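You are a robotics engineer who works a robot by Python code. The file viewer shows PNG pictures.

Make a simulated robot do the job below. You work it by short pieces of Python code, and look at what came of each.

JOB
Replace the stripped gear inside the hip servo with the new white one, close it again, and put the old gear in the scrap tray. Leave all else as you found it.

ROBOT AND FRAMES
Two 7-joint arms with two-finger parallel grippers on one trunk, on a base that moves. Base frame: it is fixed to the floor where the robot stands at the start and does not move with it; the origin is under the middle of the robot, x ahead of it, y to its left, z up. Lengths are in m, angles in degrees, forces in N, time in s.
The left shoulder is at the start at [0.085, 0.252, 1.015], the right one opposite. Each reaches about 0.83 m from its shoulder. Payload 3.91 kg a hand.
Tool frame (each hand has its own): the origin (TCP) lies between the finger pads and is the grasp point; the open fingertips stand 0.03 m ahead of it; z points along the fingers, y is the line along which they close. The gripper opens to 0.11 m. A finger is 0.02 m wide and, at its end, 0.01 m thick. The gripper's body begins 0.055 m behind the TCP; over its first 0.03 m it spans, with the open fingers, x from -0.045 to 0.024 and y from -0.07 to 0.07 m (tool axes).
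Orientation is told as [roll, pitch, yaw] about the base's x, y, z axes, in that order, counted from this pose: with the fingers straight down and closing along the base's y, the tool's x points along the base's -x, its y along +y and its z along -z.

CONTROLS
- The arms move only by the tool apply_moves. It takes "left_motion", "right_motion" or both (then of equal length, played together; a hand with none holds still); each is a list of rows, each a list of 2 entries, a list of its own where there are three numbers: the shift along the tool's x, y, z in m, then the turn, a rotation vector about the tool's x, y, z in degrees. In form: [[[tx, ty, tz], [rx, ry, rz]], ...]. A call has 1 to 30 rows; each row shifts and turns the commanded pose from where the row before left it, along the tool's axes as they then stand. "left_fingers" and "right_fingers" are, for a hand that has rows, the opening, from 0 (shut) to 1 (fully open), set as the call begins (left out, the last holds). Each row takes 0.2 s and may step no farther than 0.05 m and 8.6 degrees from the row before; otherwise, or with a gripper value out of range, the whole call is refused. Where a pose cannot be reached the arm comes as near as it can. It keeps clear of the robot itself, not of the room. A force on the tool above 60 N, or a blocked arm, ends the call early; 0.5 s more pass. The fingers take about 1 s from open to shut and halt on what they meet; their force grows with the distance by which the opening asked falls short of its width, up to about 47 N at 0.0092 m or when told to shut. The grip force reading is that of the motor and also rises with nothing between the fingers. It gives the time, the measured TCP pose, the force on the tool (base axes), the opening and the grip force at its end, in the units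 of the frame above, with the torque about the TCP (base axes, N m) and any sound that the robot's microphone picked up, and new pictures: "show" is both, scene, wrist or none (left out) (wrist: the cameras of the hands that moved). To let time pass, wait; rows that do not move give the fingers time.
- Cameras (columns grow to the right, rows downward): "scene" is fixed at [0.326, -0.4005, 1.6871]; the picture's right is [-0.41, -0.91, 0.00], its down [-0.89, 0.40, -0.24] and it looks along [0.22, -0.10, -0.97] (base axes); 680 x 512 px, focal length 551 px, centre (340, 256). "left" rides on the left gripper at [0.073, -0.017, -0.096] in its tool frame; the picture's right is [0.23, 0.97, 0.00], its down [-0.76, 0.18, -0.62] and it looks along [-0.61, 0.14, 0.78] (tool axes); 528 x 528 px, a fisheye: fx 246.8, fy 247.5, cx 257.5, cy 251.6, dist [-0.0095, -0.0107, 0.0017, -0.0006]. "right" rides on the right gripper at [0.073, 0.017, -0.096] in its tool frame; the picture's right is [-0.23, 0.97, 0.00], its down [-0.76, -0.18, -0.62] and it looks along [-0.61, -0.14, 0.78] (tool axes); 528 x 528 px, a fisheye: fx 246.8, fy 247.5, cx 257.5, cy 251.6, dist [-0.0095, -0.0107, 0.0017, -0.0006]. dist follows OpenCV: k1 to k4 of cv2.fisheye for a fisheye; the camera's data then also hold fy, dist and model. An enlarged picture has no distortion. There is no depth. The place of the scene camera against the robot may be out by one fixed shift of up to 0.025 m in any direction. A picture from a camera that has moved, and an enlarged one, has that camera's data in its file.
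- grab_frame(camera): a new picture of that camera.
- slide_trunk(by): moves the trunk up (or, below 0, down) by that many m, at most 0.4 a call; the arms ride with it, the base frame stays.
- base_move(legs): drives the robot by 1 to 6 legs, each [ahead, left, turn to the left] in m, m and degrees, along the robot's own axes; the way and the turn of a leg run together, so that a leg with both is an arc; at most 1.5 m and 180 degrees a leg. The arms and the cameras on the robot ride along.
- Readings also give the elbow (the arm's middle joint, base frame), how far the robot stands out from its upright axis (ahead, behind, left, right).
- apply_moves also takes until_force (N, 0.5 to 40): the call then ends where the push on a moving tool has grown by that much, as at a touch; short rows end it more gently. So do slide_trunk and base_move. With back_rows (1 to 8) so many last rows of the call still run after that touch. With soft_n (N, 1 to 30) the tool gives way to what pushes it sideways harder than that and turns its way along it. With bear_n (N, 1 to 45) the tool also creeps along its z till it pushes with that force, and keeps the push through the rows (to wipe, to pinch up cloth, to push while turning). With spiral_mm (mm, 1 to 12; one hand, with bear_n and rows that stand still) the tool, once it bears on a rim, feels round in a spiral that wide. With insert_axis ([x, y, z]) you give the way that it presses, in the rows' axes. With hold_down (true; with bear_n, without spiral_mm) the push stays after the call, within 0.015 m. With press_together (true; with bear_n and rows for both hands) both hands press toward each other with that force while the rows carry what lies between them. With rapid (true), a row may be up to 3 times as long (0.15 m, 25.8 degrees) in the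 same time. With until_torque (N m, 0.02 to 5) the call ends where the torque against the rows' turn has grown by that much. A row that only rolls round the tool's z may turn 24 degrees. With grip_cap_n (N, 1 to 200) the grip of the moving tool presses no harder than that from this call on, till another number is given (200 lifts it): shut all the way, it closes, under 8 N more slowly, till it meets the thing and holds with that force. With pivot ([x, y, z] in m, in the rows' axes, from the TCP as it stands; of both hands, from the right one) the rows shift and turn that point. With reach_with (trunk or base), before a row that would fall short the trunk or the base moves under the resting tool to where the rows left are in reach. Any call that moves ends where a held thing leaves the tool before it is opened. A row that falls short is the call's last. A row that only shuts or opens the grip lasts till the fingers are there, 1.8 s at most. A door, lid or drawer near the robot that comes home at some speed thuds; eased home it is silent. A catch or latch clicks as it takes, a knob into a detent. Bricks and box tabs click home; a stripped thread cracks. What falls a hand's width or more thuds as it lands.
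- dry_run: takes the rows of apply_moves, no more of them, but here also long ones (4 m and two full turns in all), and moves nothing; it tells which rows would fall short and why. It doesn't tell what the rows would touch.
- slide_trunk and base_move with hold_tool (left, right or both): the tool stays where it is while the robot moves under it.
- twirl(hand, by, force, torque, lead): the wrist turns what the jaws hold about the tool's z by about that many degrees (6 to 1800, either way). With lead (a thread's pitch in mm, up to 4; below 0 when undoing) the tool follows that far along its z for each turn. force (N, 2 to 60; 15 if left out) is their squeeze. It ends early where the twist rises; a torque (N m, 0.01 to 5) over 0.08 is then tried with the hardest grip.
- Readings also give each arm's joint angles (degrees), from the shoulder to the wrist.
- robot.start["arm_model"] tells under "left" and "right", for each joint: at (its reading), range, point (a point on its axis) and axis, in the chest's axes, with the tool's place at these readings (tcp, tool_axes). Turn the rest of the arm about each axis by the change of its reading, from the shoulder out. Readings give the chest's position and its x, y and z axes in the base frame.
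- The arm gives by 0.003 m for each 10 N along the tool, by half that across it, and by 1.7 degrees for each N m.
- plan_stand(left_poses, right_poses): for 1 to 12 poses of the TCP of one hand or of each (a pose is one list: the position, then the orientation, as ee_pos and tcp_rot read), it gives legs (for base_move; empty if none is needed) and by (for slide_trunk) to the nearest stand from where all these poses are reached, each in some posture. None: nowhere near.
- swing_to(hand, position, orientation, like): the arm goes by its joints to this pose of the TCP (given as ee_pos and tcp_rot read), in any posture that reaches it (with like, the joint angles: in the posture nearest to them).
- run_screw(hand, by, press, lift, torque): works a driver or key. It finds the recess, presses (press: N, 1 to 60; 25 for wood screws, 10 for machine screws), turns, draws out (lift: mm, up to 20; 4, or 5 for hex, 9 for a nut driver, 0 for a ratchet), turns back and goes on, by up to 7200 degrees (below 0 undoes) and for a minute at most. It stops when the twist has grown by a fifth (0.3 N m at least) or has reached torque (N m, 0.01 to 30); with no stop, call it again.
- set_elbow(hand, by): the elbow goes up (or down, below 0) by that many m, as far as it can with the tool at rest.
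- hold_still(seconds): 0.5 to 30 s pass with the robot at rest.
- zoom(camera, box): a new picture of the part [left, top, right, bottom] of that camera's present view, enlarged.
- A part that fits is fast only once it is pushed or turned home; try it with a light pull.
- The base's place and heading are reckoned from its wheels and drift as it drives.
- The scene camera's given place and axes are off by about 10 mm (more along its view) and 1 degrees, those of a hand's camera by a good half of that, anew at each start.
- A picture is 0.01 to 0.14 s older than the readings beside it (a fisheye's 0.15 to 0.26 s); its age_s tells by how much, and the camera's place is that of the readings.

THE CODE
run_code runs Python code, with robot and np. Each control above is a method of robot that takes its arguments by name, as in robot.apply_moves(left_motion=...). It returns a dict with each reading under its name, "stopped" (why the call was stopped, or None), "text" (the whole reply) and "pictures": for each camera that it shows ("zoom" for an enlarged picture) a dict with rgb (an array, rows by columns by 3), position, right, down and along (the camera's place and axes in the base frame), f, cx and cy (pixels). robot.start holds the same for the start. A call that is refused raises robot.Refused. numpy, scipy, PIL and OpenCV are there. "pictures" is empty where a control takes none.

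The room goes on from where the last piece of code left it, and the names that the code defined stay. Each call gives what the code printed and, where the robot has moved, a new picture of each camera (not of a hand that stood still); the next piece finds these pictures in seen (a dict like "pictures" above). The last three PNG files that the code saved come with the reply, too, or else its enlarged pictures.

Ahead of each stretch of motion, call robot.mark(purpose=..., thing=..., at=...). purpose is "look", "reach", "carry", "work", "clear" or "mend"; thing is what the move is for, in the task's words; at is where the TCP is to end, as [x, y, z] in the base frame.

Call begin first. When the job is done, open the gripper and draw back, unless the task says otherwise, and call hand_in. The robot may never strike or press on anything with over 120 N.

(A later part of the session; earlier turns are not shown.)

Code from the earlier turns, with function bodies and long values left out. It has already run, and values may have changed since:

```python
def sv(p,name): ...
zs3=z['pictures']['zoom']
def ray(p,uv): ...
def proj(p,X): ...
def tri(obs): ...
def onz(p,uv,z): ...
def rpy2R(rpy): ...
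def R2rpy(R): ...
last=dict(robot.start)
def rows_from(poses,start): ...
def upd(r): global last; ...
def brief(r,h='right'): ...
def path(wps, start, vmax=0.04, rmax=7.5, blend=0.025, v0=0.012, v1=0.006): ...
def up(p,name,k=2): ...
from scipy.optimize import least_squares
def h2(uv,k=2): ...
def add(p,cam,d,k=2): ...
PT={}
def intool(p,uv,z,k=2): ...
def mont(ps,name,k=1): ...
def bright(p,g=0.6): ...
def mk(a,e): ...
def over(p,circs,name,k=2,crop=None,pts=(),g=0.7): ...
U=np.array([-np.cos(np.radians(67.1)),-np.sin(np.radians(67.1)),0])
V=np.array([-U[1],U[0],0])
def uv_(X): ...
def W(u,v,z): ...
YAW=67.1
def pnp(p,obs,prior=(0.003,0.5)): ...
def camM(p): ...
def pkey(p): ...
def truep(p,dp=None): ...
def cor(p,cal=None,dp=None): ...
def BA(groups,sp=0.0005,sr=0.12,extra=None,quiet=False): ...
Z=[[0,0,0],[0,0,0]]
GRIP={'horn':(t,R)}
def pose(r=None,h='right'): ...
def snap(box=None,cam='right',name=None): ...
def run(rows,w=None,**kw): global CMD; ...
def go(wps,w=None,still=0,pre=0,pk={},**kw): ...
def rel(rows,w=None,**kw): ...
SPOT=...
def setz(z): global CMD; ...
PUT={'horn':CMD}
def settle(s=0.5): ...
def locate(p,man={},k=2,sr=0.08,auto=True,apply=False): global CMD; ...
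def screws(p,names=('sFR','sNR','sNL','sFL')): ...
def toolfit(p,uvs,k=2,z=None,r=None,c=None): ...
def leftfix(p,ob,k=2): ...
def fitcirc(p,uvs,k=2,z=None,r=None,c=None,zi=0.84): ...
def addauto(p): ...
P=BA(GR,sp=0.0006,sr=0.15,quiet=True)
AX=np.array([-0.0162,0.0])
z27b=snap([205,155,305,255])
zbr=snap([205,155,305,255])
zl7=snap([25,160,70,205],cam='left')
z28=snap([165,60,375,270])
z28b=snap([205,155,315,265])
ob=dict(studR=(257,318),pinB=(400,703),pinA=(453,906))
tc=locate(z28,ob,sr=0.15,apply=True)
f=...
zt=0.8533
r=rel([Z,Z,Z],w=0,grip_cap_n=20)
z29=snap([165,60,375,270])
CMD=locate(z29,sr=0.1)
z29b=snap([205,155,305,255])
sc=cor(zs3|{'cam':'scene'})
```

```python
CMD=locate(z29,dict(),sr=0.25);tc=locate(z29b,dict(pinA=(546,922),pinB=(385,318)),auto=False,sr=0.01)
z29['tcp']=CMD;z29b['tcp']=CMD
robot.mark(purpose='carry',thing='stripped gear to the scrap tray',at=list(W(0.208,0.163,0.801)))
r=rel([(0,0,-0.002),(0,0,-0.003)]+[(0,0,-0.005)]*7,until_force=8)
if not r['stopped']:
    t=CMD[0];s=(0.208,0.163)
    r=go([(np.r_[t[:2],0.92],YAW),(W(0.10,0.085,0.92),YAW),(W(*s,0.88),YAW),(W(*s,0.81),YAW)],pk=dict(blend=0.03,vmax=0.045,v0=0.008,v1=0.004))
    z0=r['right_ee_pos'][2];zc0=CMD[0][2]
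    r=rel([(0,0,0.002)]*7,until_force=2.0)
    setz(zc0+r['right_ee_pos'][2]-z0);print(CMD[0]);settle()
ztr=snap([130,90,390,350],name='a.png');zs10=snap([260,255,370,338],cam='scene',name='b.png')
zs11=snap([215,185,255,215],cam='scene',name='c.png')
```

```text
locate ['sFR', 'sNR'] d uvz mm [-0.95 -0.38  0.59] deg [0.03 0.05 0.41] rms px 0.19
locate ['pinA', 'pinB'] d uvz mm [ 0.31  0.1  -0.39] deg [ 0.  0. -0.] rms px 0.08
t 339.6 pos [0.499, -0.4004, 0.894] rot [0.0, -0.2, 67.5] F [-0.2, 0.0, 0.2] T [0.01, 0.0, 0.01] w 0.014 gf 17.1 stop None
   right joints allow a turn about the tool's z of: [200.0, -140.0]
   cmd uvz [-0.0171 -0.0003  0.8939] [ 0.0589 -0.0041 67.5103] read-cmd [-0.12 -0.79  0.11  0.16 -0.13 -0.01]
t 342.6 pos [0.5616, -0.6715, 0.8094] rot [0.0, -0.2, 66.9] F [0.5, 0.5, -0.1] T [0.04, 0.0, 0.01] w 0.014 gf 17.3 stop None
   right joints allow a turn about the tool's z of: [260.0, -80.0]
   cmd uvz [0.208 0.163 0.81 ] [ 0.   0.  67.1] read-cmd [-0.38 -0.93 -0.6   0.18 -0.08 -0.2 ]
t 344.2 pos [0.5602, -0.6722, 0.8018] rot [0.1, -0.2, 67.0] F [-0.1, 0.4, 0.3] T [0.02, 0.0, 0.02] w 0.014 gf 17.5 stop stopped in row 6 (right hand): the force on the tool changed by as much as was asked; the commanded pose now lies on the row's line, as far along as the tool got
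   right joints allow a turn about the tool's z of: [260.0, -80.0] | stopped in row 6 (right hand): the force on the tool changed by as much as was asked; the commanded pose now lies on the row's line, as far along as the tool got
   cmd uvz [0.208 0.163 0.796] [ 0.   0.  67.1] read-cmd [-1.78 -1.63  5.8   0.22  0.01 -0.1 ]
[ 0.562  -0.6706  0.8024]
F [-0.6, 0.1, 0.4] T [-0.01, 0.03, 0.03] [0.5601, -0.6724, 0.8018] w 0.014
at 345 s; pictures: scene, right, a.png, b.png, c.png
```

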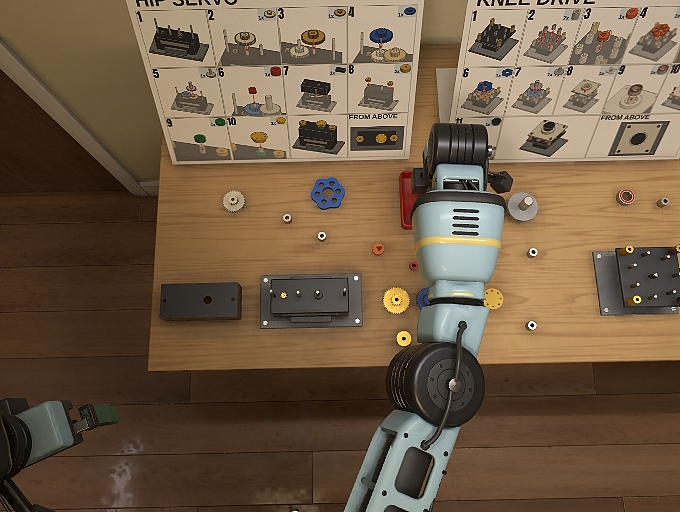

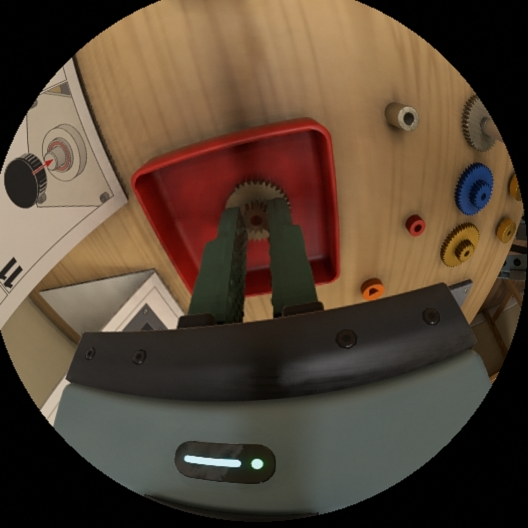

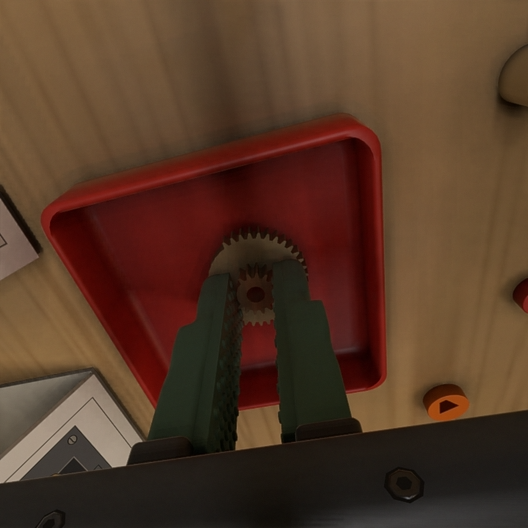

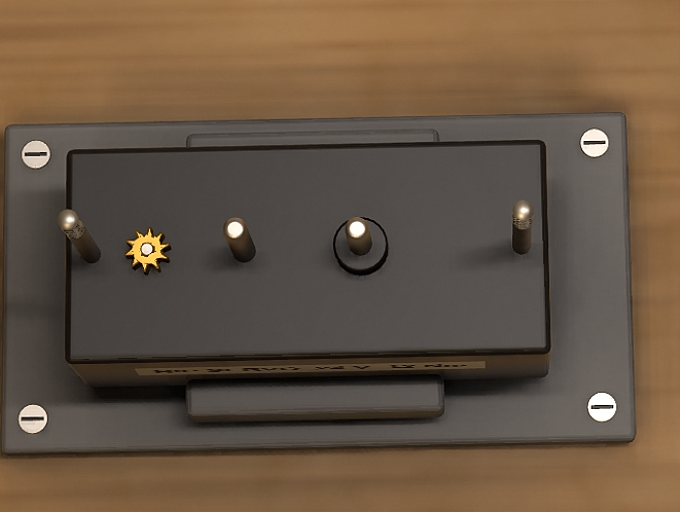

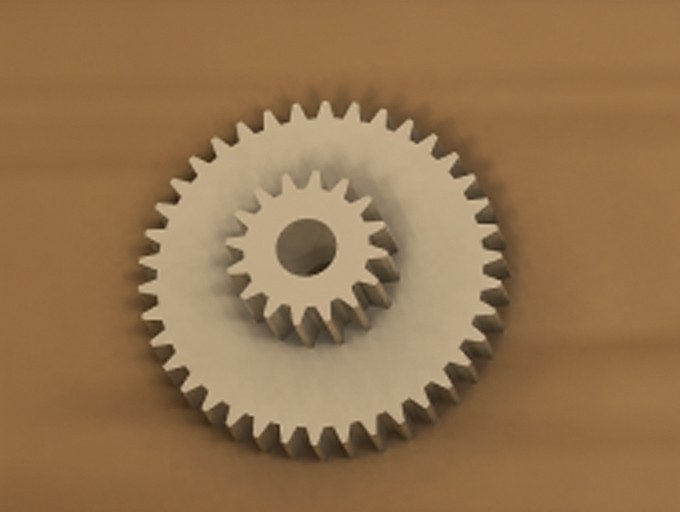

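```python
NG=uv_(P['newg'])[:2]
wps=[(W(0.208,0.163,0.875),YAW),(W(*NG,0.865),YAW),(W(*NG,0.815),YAW)]
pk=dict(blend=0.04,vmax=0.045,v1=0.004)
rows=rows_from(path(wps,CMD,**pk),CMD)+[[[0,0,0.0175],[0,0,0]]]
d=robot.dry_run(right_motion=rows);print(d['text'])
if 'every row' in d['text']:
    robot.mark(purpose='clear',thing='stripped gear',at=list(W(0.208,0.163,0.86)))
    r=rel([Z],w=0.029,grip_cap_n=200)
    robot.mark(purpose='reach',thing='new white gear',at=list(W(*NG,0.798)))
    r=go(wps,pk=pk,still=3);print(r['right_joint angles'],r['chest position'])
    z30=snap([205,140,315,250]);up(z30,'a.png')
    z30w=snap([120,20,400,300]);up(z30w,'b.png')
```

```text
every row is in reach
t 345.3 pos [0.5601, -0.6724, 0.8018] rot [0.0, -0.2, 66.8] F [0.0, -0.5, -0.8] T [-0.01, -0.03, 0.0] w 0.0291 gf 0.3 stop None
   right joints allow a turn about the tool's z of: [260.0, -80.0]
   cmd uvz [0.208  0.163  0.8024] [ 0.   0.  67.1] read-cmd [-1.88 -1.83 -0.6   0.18 -0.08 -0.3 ]
t 348.6 pos [0.7097, -0.3649, 0.815] rot [-0.1, -0.2, 66.8] F [0.7, -0.7, 0.1] T [-0.03, 0.01, 0.0] w 0.0291 gf 0.0 stop None
   right joints allow a turn about the tool's z of: [230.0, -110.0]
   cmd uvz [-0.133   0.1791  0.815 ] [ 0.   0.  67.1] read-cmd [ 0.21 -2.17  0.    0.14 -0.17 -0.3 ]
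[118.2, 23.3, -65.4, 29.6, 68.1, -95.0, -62.8] [0.0687, 0.0002, 1.0254]
at 349 s; pictures: scene, right, a.png, b.png
```

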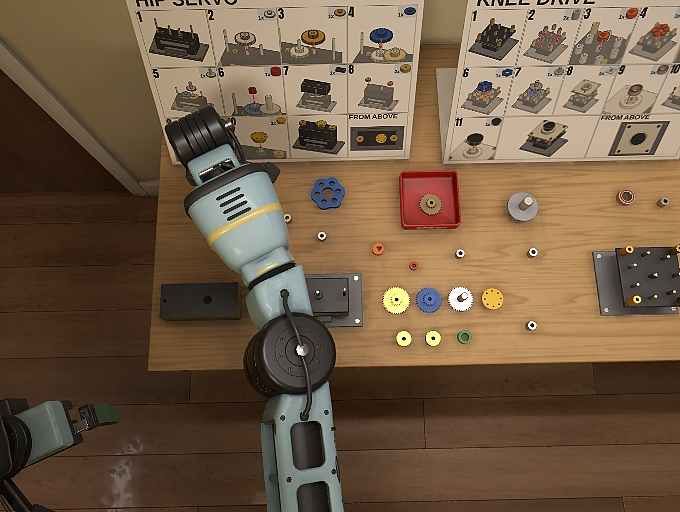

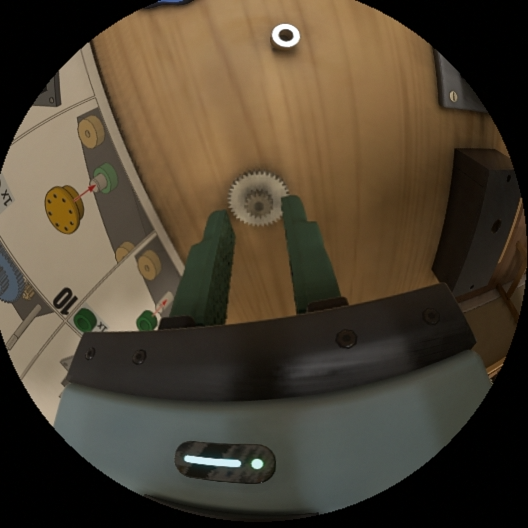

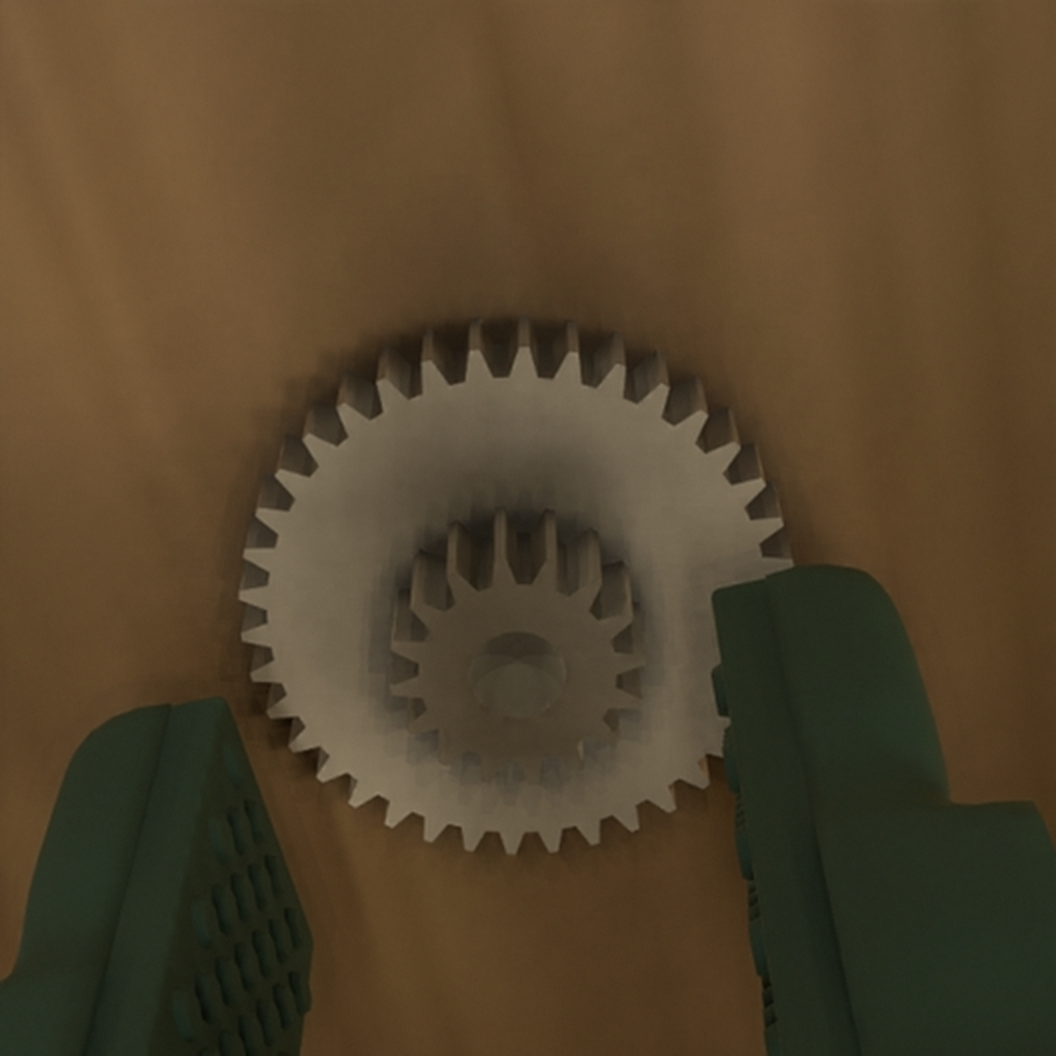

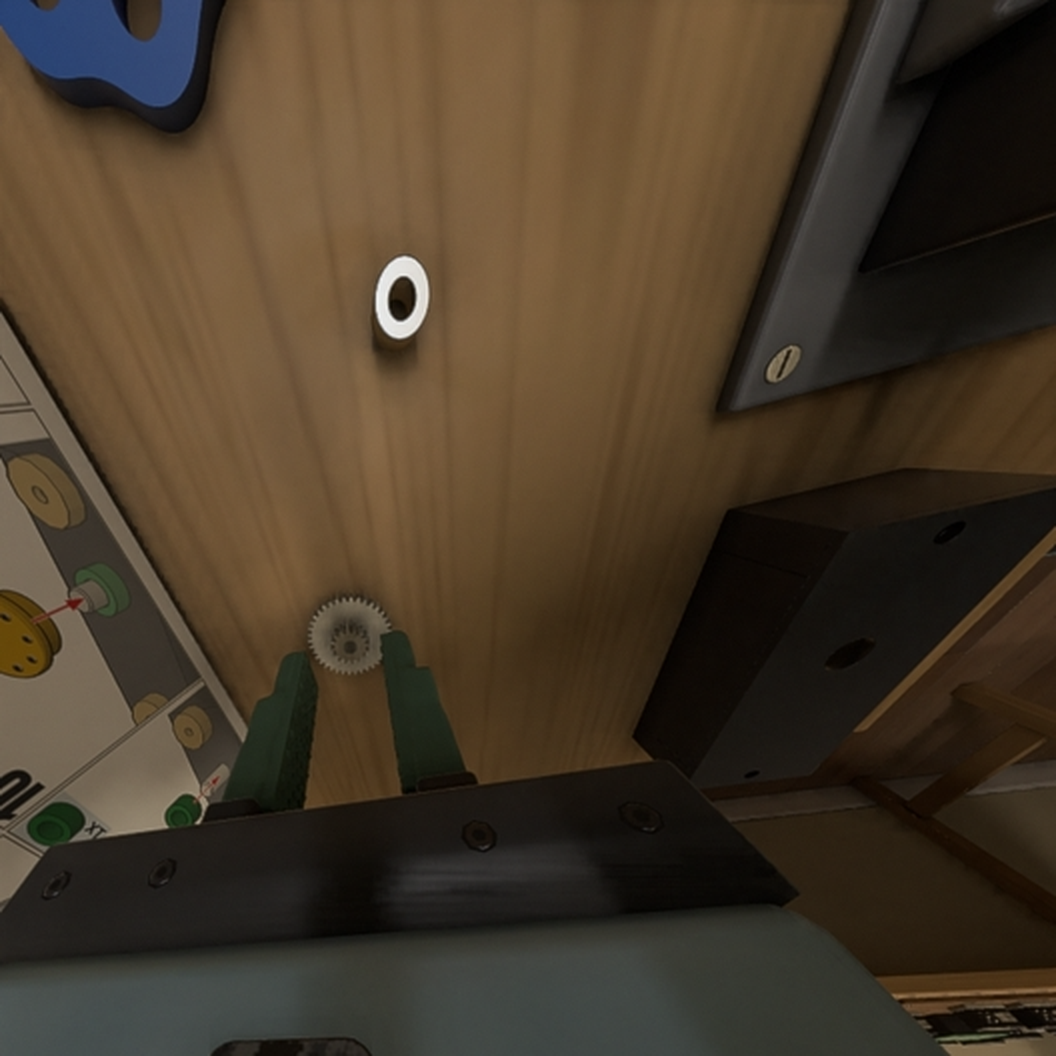

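```python
def tfit(p,uvs,k=2,z=None,r=None,c=None,n=None,zi=0.034):
    q=cor(p,dp={});t,R=p['tcp'];ry=[(R.T@(o-t),R.T@d) for o,d in [ray(q,h2(uv,k)) for uv in uvs]]
    def un(x): return (np.array(c) if c is not None else x[:2]),(z if z is not None else x[2]),(r if r is not None else x[3])
    x0=np.array([0,0,zi,0.015])
    def P2(zz): return np.array([(o+d*(zz-o[2])/d[2])[:2] for o,d in ry])
    def res(x):
        cc,zz,rr=un(x);return np.r_[(np.linalg.norm(P2(zz)-cc,axis=1)-rr)*1e4*0.12/(zz+0.09),(x-x0)*1e-2]
    s=least_squares(res,x0,x_scale=0.001);cc,zz,rr=un(s.x);out=dict(x=round(cc[0]*1e3,2),y=round(cc[1]*1e3,2),z=round(zz*1e3,2),r=round(rr*1e3,2),rms=round(float(np.sqrt(np.mean(s.fun[:-4]**2))/10),3))
    if n:
        pts=P2(zz)-cc;a=np.arctan2(-pts[:,1],pts[:,0]);m=np.mean(np.exp(1j*n*a));out['phase']=round(np.degrees(np.angle(m))/n,2);out['q']=round(abs(m),2)
    return {k:float(v) for k,v in out.items()}
tips=[(524,347),(573,353),(620,366),(664,386),(703,414),(737,447),(763,483),(782,522),(475,350),(426,360),(381,378),(340,403),(305,435),(276,471),(255,511),(244,552),(240,596),(241,638),(251,679),(268,716),(291,749),(320,779),(352,805),(389,826),(429,842),(470,851),(512,855),(554,852),(596,843),(636,829),(673,810),(706,786)]
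f=tfit(z30,tips,r=0.0199,n=38,zi=0.05);print(f)
print(tfit(z30,tips,z=CMD[0][2]-0.7645,n=38))
print('old in hand',tfit(z29b,[(327,375),(501,313),(563,311),(625,319),(684,337),(739,363),(786,399),(826,441),(856,487),(629,909)],r=0.0199,n=38))
tc=locate(z30w,dict(spB=(402,298),sFL=(783,364),newg=(350,648)),auto=False,sr=0.15)
```

```text
{'x': -0.44, 'y': 0.94, 'z': 51.83, 'r': 19.9, 'rms': 0.047, 'phase': 4.54, 'q': 0.98}
{'x': 0.23, 'y': 1.09, 'z': 50.5, 'r': 19.71, 'rms': 0.047, 'phase': 4.54, 'q': 0.98}
old in hand {'x': 0.93, 'y': -0.31, 'z': 34.07, 'r': 19.9, 'rms': 0.029, 'phase': 2.23, 'q': 0.98}
locate ['spB', 'sFL', 'newg'] d uvz mm [-0.42  1.3  -0.32] deg [ 0.02  0.09 -0.08] rms px 0.32
at 349 s; pictures: none, as the robot has not moved
```

```python
d=np.array([-0.0003,0.001,0.0178])
r=rel([(d*k,(0,0,-1.85*k)) for k in(0.3,0.35,0.23,0.12)])
r=rel([Z,Z,Z],w=0,grip_cap_n=22)
z31=snap([205,155,305,255]);up(z31,'a.png')
```

```text
t 349.7 pos [0.7092, -0.3638, 0.7983] rot [0.1, -0.2, 68.9] F [0.3, -0.2, 0.6] T [0.01, 0.04, 0.0] w 0.0291 gf 0.2 stop None
   right joints allow a turn about the tool's z of: [240.0, -110.0]
   cmd uvz [-0.1333  0.1781  0.7972] [ 0.    0.   68.95] read-cmd [ 0.52 -1.73  1.1   0.22  0.02 -0.05]
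t 351.5 pos [0.7092, -0.3636, 0.7985] rot [0.1, -0.3, 68.9] F [1.0, -0.2, 0.3] T [-0.01, -0.04, -0.02] w 0.0142 gf 22.9 stop None
   right joints allow a turn about the tool's z of: [240.0, -110.0]
   cmd uvz [-0.1333  0.1781  0.7972] [ 0.    0.   68.95] read-cmd [ 0.52 -1.53  1.3   0.32 -0.01 -0.05]
at 352 s; pictures: scene, right, a.png
```

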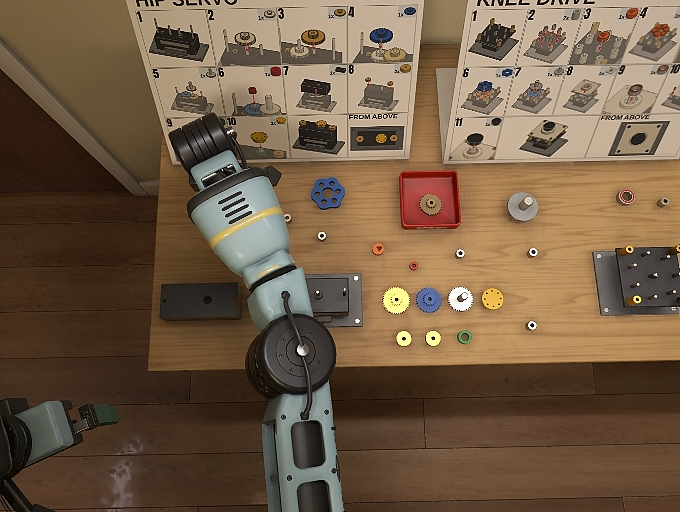

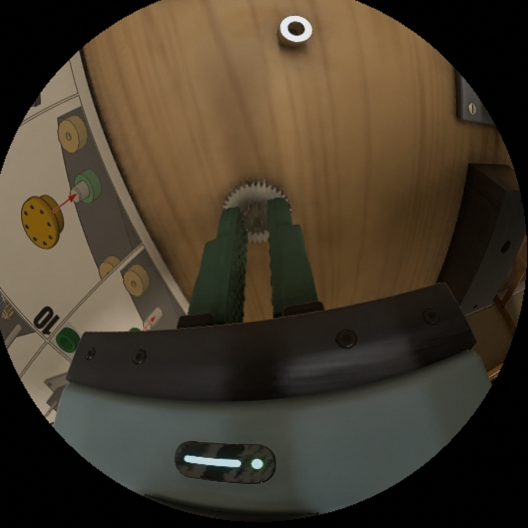

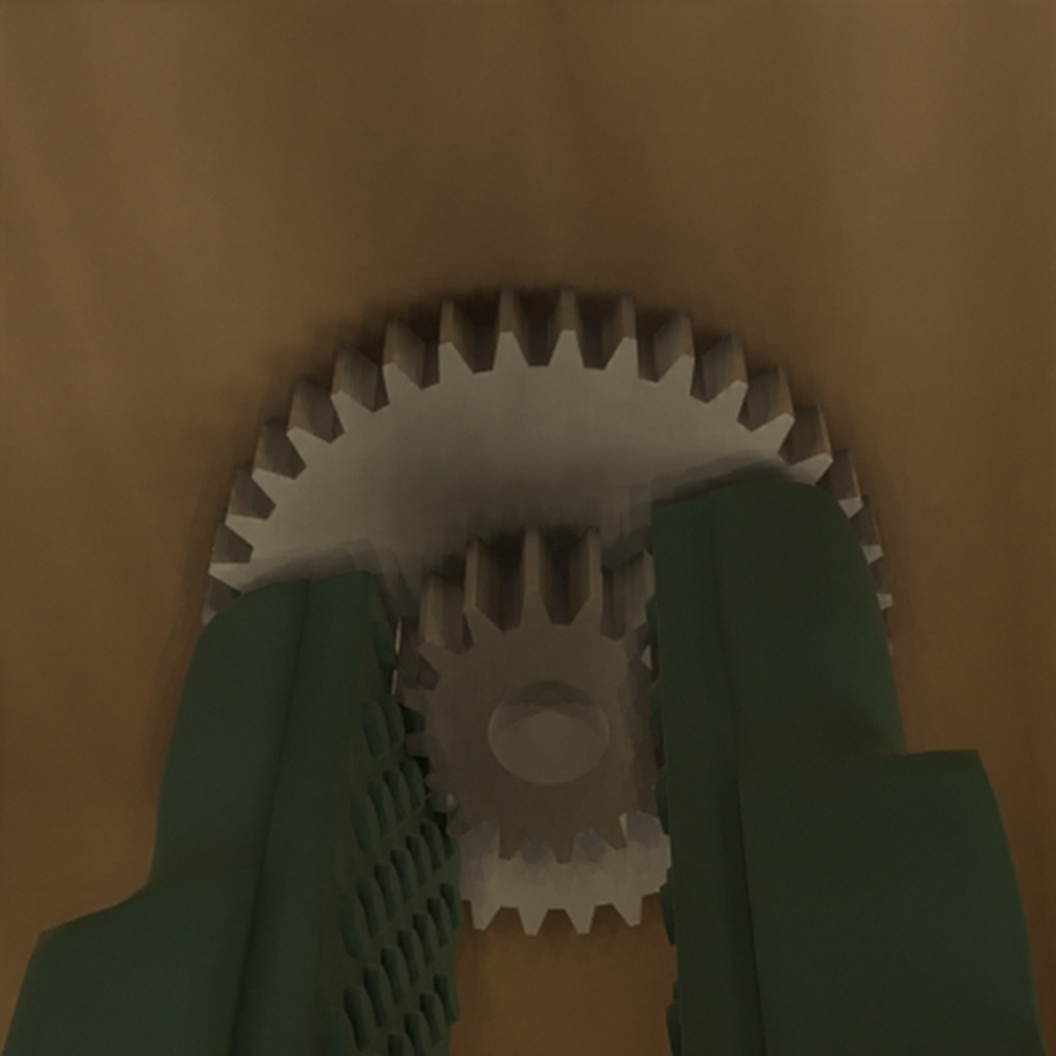

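```python
tipsN=[(209,569),(226,518),(254,473),(290,431),(336,396),(388,365),(445,344),(506,332),(568,330),(630,338),(689,356),(743,382),(790,417),(829,456),(859,502),(880,550),(480,930),(532,935),(583,934),(634,925)]
fN=tfit(z31,tipsN,r=0.0199,n=38);print(fN)
robot.mark(purpose='carry',thing='new white gear onto its pin',at=list(W(*AX,0.8535)))
t=CMD[0]
r=go([(np.r_[t[:2],0.87],68.95),(W(-0.05,0.06,0.922),YAW),(W(*AX,0.92),YAW),(W(*AX,0.891),YAW)],pk=dict(blend=0.03,vmax=0.045,v0=0.005,v1=0.003),still=3)
z32=snap([165,60,375,270]);tc=locate(z32,sr=0.15);up(z32,'a.png')
z32b=snap([205,155,305,255]);up(z32b,'b.png')
zl8=snap([25,160,70,205],cam='left');up(zl8,'c.png')
```

```text
{'x': 0.1, 'y': -0.2, 'z': 33.32, 'r': 19.9, 'rms': 0.05, 'phase': 2.55, 'q': 1.0}
t 354.5 pos [0.498, -0.4006, 0.8909] rot [-0.4, 0.0, 67.0] F [0.1, 0.6, -0.5] T [-0.02, 0.02, 0.0] w 0.0142 gf 22.7 stop None
   right joints allow a turn about the tool's z of: [200.0, -140.0]
   cmd uvz [-0.0162 -0.      0.891 ] [ 0.   0.  67.1] read-cmd [-1.06  0.02 -0.1  -0.16 -0.37 -0.1 ]
locate ['sFR', 'sNR'] d uvz mm [-0.09  0.09 -0.68] deg [-0.   -0.01 -0.1 ] rms px 0.16
at 355 s; pictures: scene, right, a.png, b.png, c.png
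```

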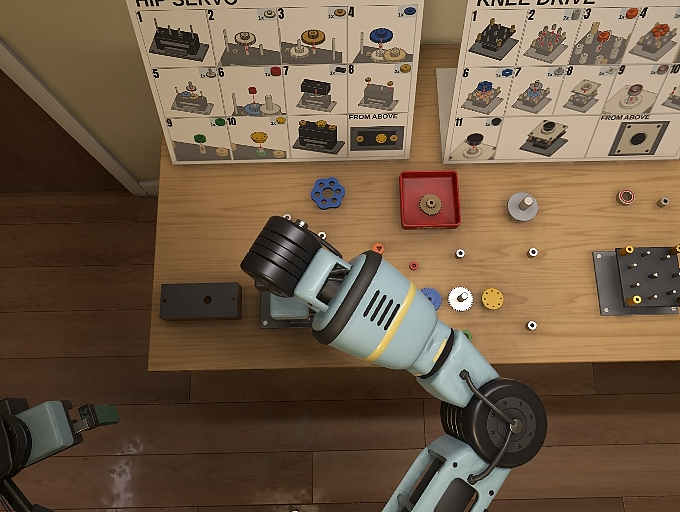

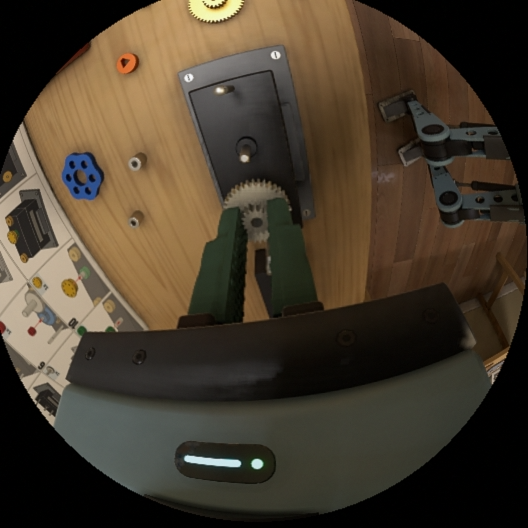

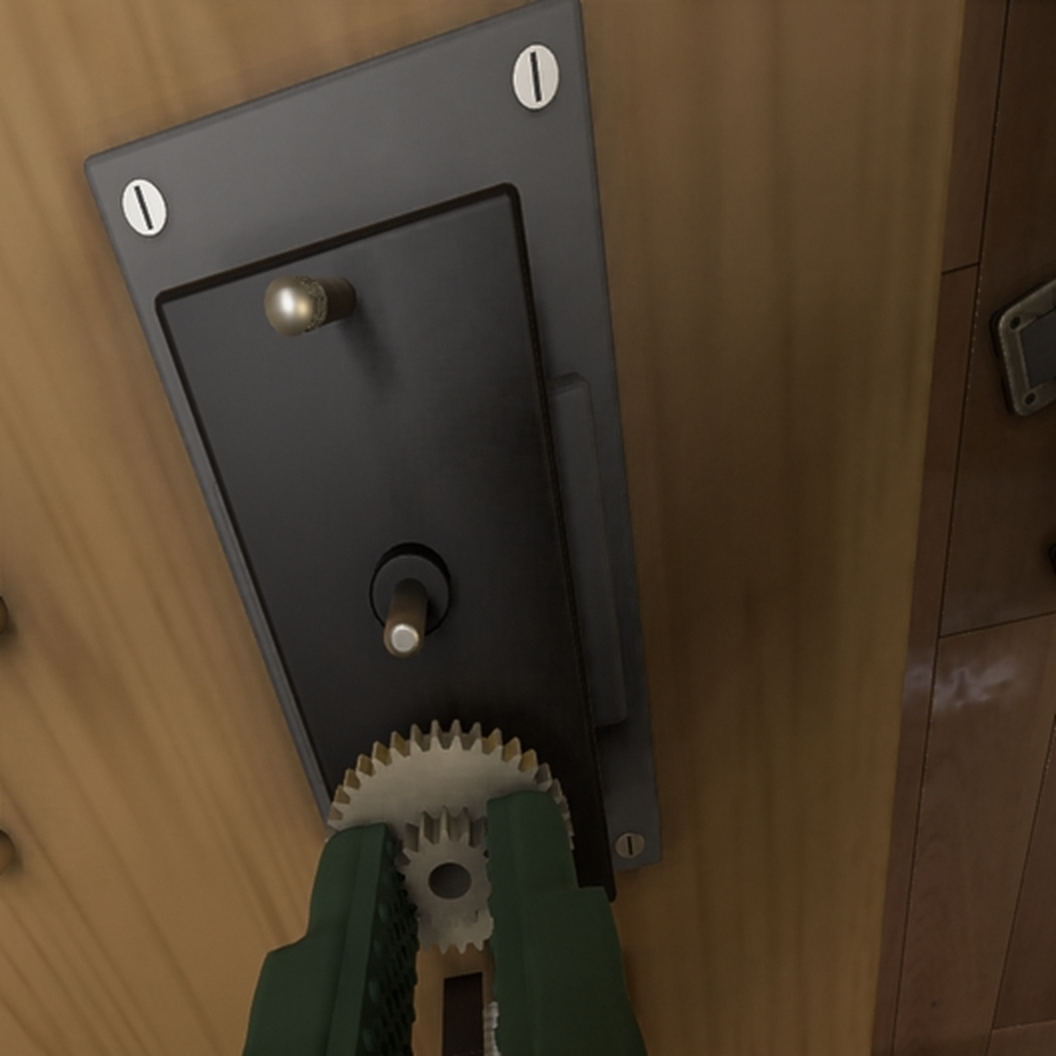

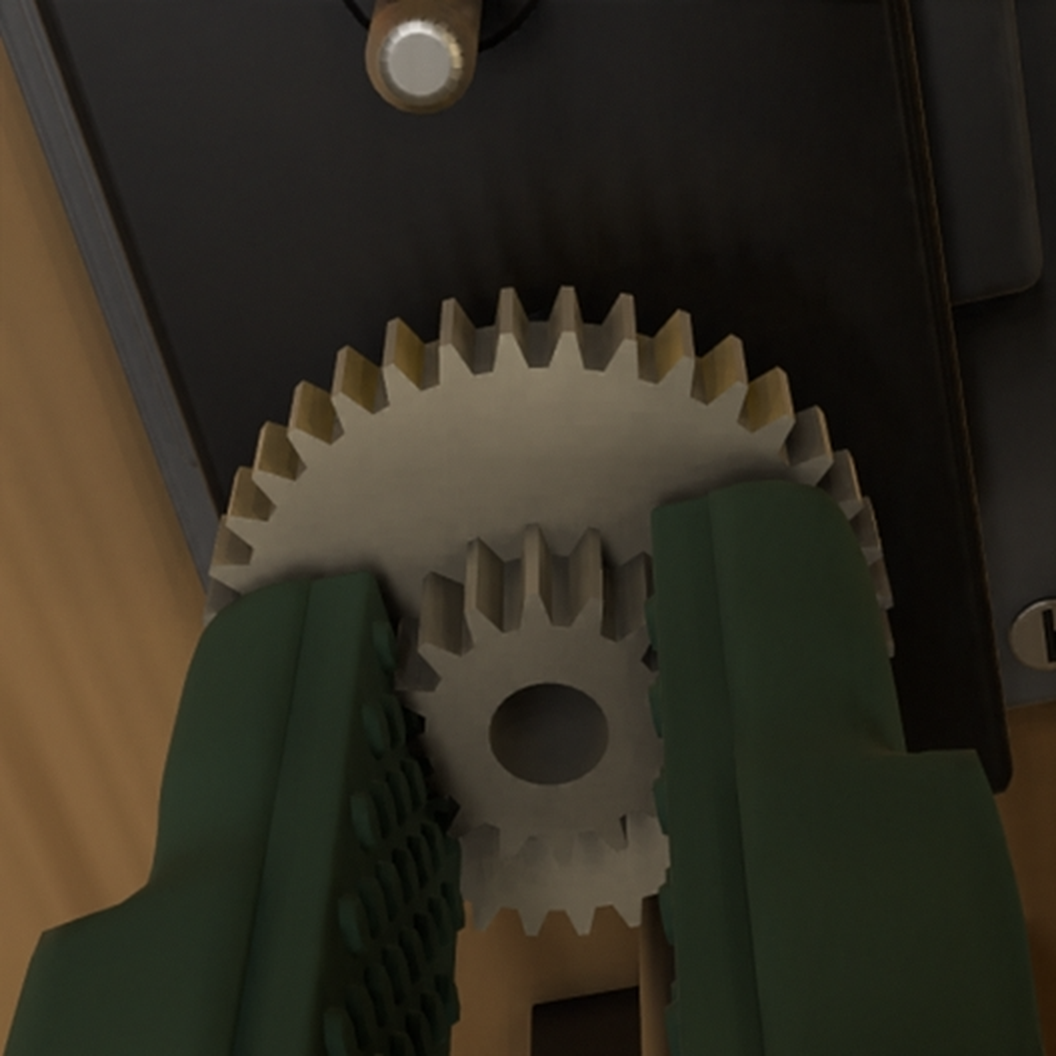

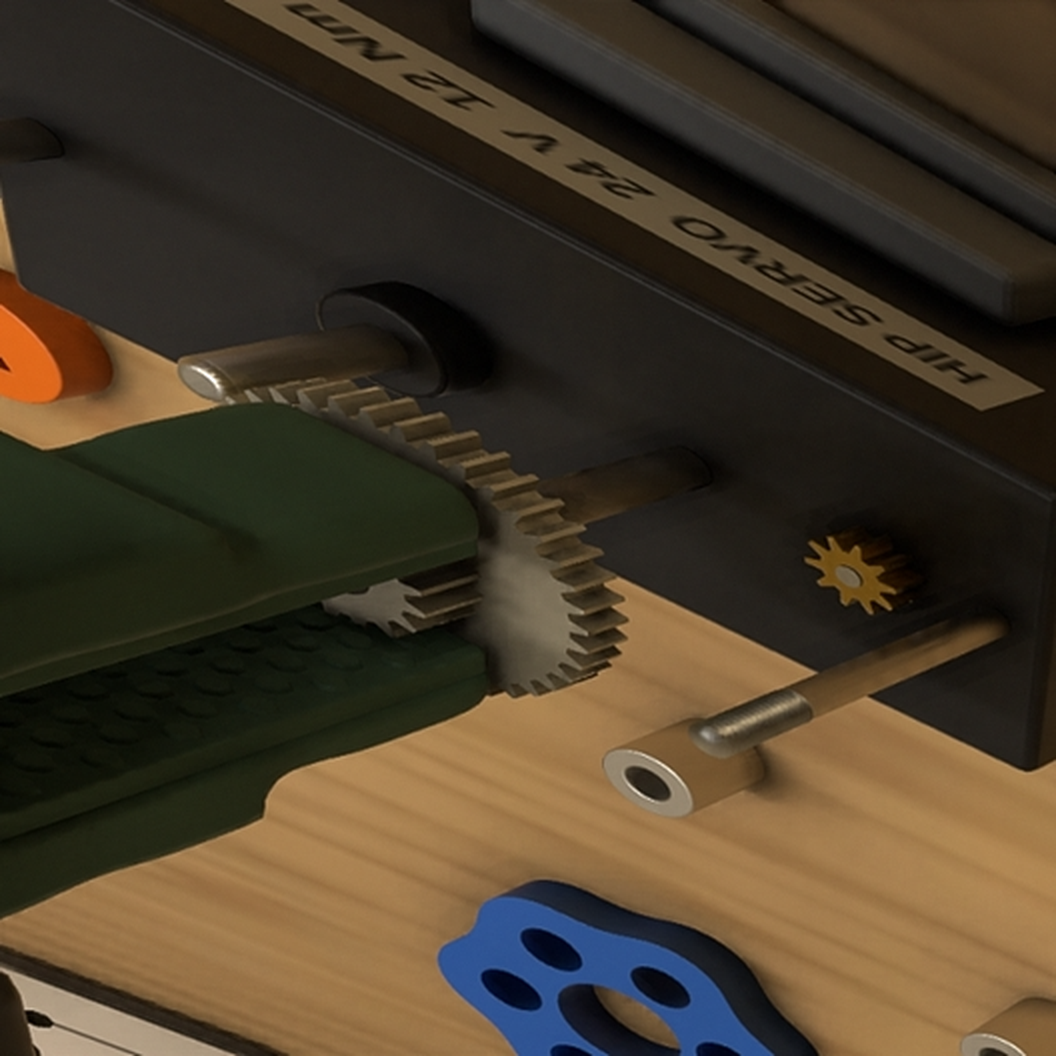

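```python
tc=locate(z32,dict(studR=(291,305),pinB=(403,637),sNL=(629,845)),sr=0.2,apply=True);z32b['tcp']=tc
print(proj(cor(z32b,dp={}),PT['pinB'])*2-.5,'vs (419,61)',uv_(CMD[0]),R2rpy(CMD[1]))
def wrows(ds):
    return [[[float(a) for a in CMD[1].T@np.array(d)],[0,0,0]] for d in ds]
def align(axis,off):
    t,R=CMD;X=t+R@np.array(off);d=W(*axis,X[2])-X;print('part at',uv_(X),'correction uv mm',d@U*1000,d@V*1000);return d
def down(d,steps,**kw):
    ds=[np.array([0,0,-s]) for s in steps];ds[0]=ds[0]+d
    z0=last['right_ee_pos'][2];zc0=CMD[0][2]
    r=run(wrows(ds),**kw)
    if r['stopped']: setz(zc0+r['right_ee_pos'][2]-z0);print('   stopped at z',CMD[0][2])
    return r
d=align(AX,(0.0001,-0.0002,0.0393))
dz=CMD[0][2]-(0.8195+0.0333);print(dz)
r=down(d,[0.001,0.002,0.002,0.002,0.003,0.004,0.004,0.004,0.004,0.003,0.002,0.002,0.002,dz-0.035+0.0005],until_force=5)
settle()
z33=snap([165,60,375,270]);tc=locate(z33,sr=0.15)
z33b=snap([205,155,305,255]);up(z33b,'b.png')
zl9=snap([25,160,70,205],cam='left');up(zl9,'c.png')
```

```text
locate ['studR', 'pinB', 'sNL', 'sFR', 'sNR'] d uvz mm [-0.1  -0.41 -0.76] deg [-0.09 -0.19 -0.09] rms px 0.14
[420.3151  57.9419] vs (419,61) [-0.0163 -0.0004  0.8902] [-0.2062  0.0078 67.0144]
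part at [-0.0162 -0.0001  0.8509] correction uv mm -0.0019031342586880693 0.07215082970268547
0.03744078884499524
t 357.6 pos [0.4992, -0.4004, 0.8545] rot [-0.4, 0.0, 67.0] F [0.2, -0.1, 2.8] T [0.02, 0.05, 0.01] w 0.0142 gf 23.3 stop None
   right joints allow a turn about the tool's z of: [200.0, -140.0]
   cmd uvz [-0.0163 -0.0003  0.8523] [-0.2062  0.0078 67.0144] read-cmd [ 0.41 -0.01  2.2  -0.07 -0.18 -0.01]
F [-0.6, -0.2, 3.1] T [0.03, 0.03, -0.02] [0.4992, -0.4004, 0.8545] w 0.0142
locate ['sFR'] d uvz mm [0.55 0.5  0.22] deg [-0. -0.  0.] rms px 0.0
at 358 s; pictures: scene, right, b.png, c.png
```

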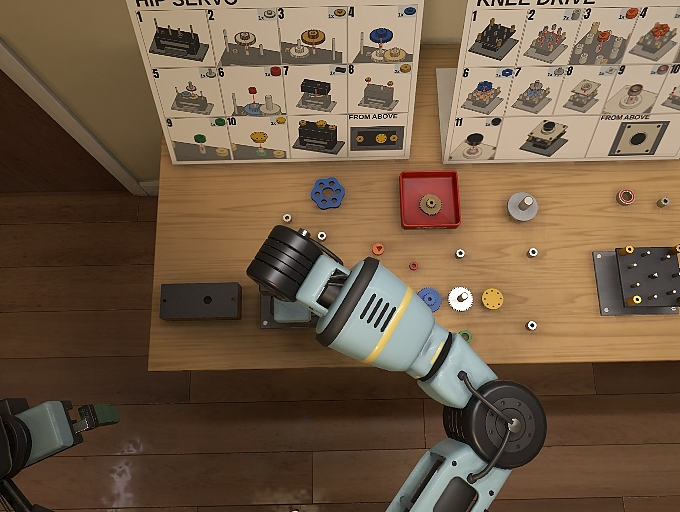

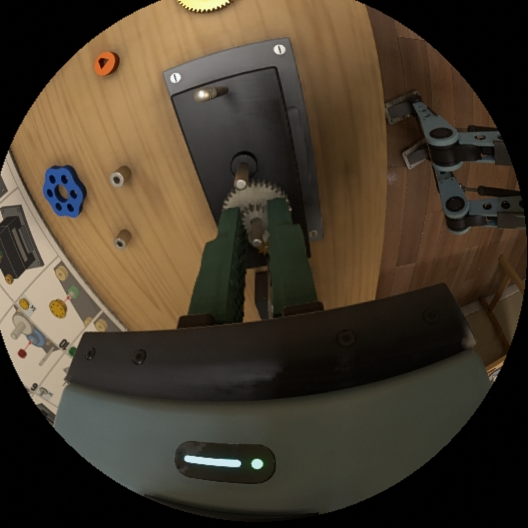

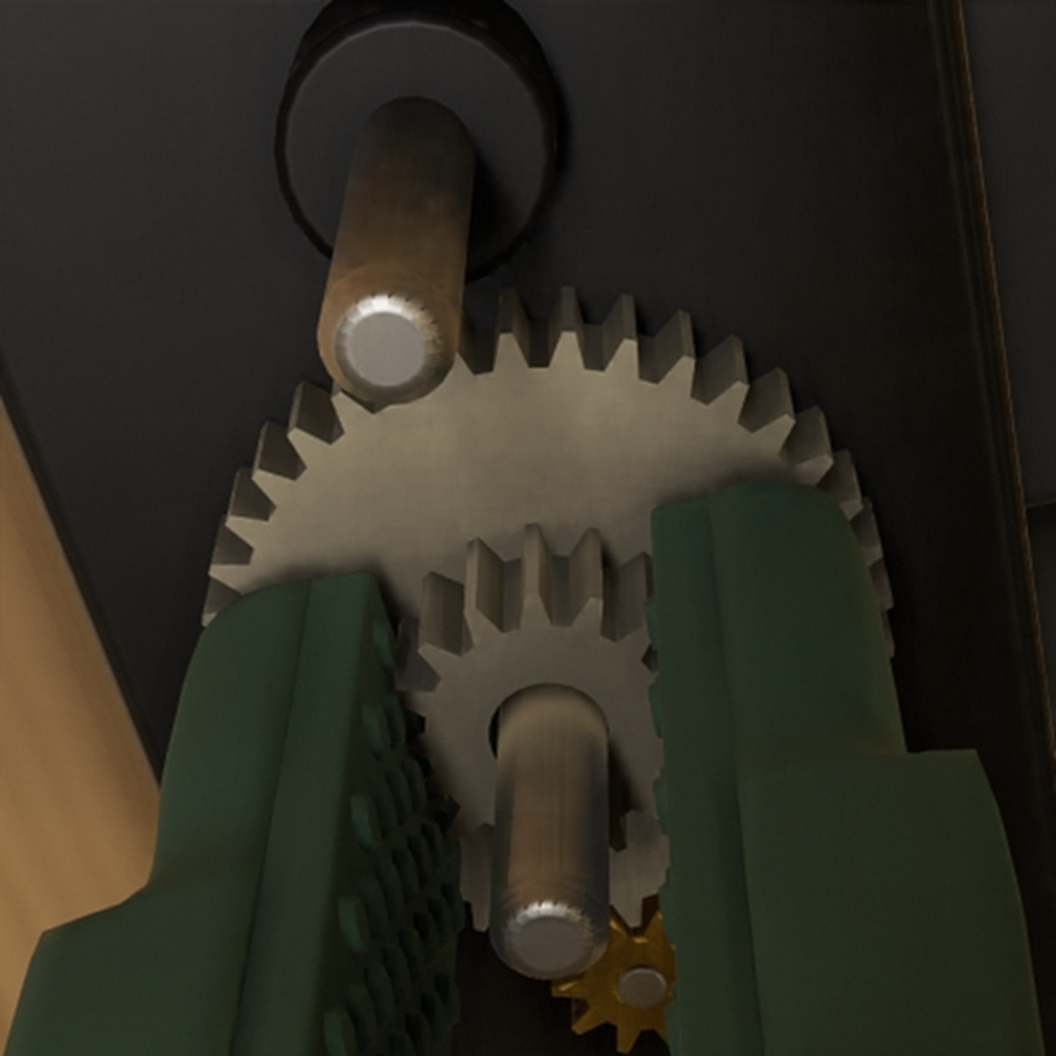

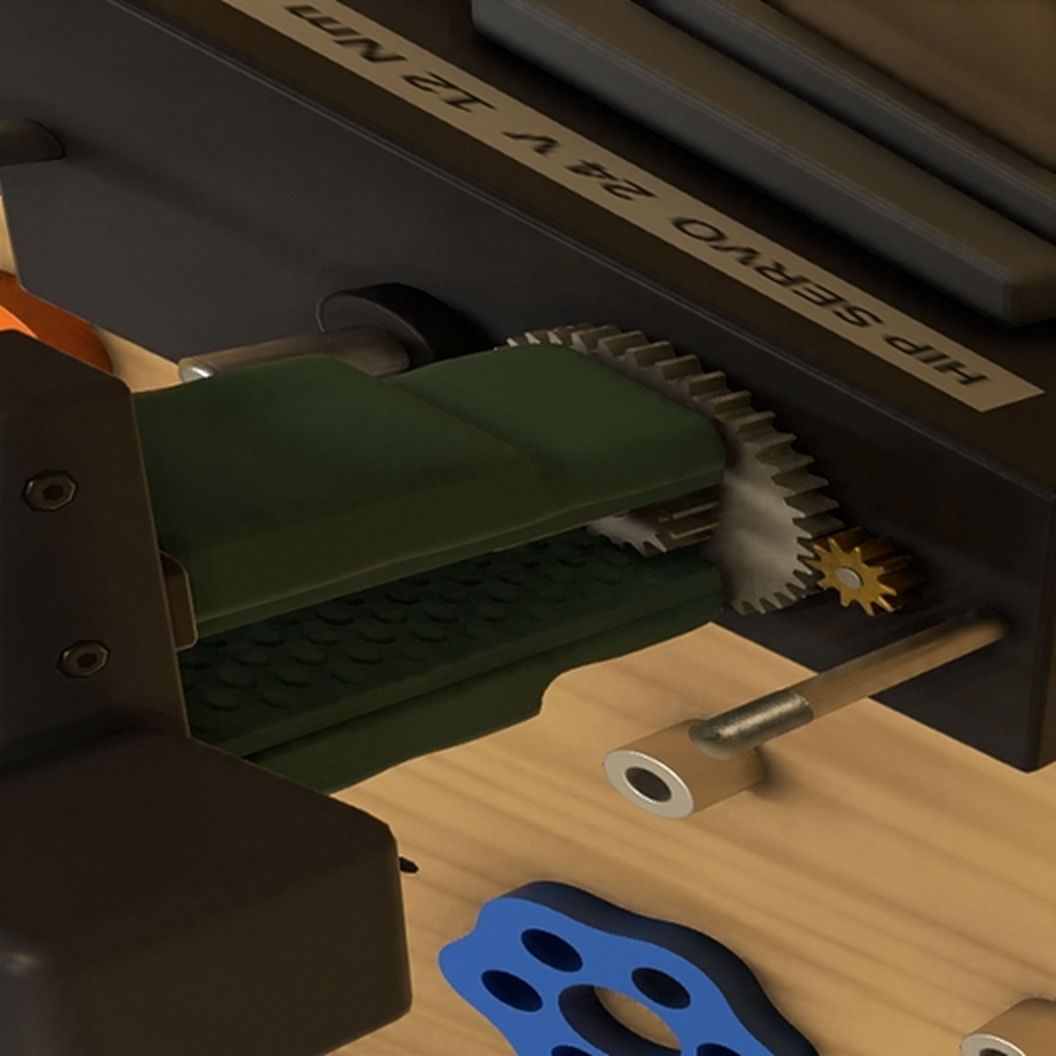

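```python
tc=locate(z33b,dict(pinA=(548,944),pinB=(387,346)),auto=False,sr=0.05);z33b['tcp']=tc;CMD=(np.r_[CMD[0][:2],CMD[0][2]],CMD[1])
fp=tfit(z33b,[(419,647),(470,613),(534,597),(598,603)],c=(0.0001,-0.0002),z=0.0253,n=16);print('new pinion in hand',fp)
print('old pinion in hand',tfit(z29b,[(428,617),(484,585),(549,572),(612,584)],c=(0.00093,-0.00031),z=0.026,n=16),R2rpy(z29b['tcp'][1]))
robot.mark(purpose='clear',thing='new white gear',at=list(W(*AX,0.91)))
r=rel([Z],w=0.03,grip_cap_n=200)
z34=snap([205,155,305,255]);up(z34,'b.png')
s=SPOT['brass']
robot.mark(purpose='reach',thing='brass gear',at=list(W(*s,0.7978)))
t=CMD[0]
r=go([(np.r_[t[:2],0.915],YAW),(W(0.10,0,0.915),YAW),(W(*s,0.87),YAW),(W(*s,0.81),YAW)],pk=dict(blend=0.022,vmax=0.045,v0=0.008,v1=0.004),still=3)
z35=snap([205,140,315,250]);up(z35,'a.png')
zs12=snap([270,270,340,322],cam='scene',name='c.png')
```

```text
locate ['pinA', 'pinB'] d uvz mm [0.56 0.16 0.91] deg [-0.   -0.    0.02] rms px 0.28
new pinion in hand {'x': 0.1, 'y': -0.2, 'z': 25.3, 'r': 8.63, 'rms': 0.106, 'phase': -8.0, 'q': 0.96}
old pinion in hand {'x': 0.93, 'y': -0.31, 'z': 26.0, 'r': 8.76, 'rms': 0.143, 'phase': 7.46, 'q': 0.96} [ 0.0589 -0.0041 67.5103]
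t 358.7 pos [0.4983, -0.402, 0.8521] rot [-0.3, 0.0, 67.0] F [0.4, 0.3, 0.0] T [0.03, -0.03, -0.02] w 0.03 gf 0.1 stop None
   right joints allow a turn about the tool's z of: [200.0, -140.0]
   cmd uvz [-0.0163 -0.0003  0.8523] [-0.2062  0.0078 67.0144] read-cmd [-0.49 -1.61 -0.2  -0.03 -0.09 -0.01]
t 361.4 pos [0.4325, -0.5467, 0.8097] rot [0.2, -0.2, 66.9] F [0.3, -0.9, 0.0] T [0.0, 0.0, -0.02] w 0.03 gf 0.1 stop None
   right joints allow a turn about the tool's z of: [220.0, -110.0]
   cmd uvz [ 0.143 -0.005  0.81 ] [ 0.   0.  67.1] read-cmd [-0.01 -1.37 -0.3   0.26  0.11 -0.2 ]
at 361 s; pictures: scene, right, b.png, a.png, c.png
```

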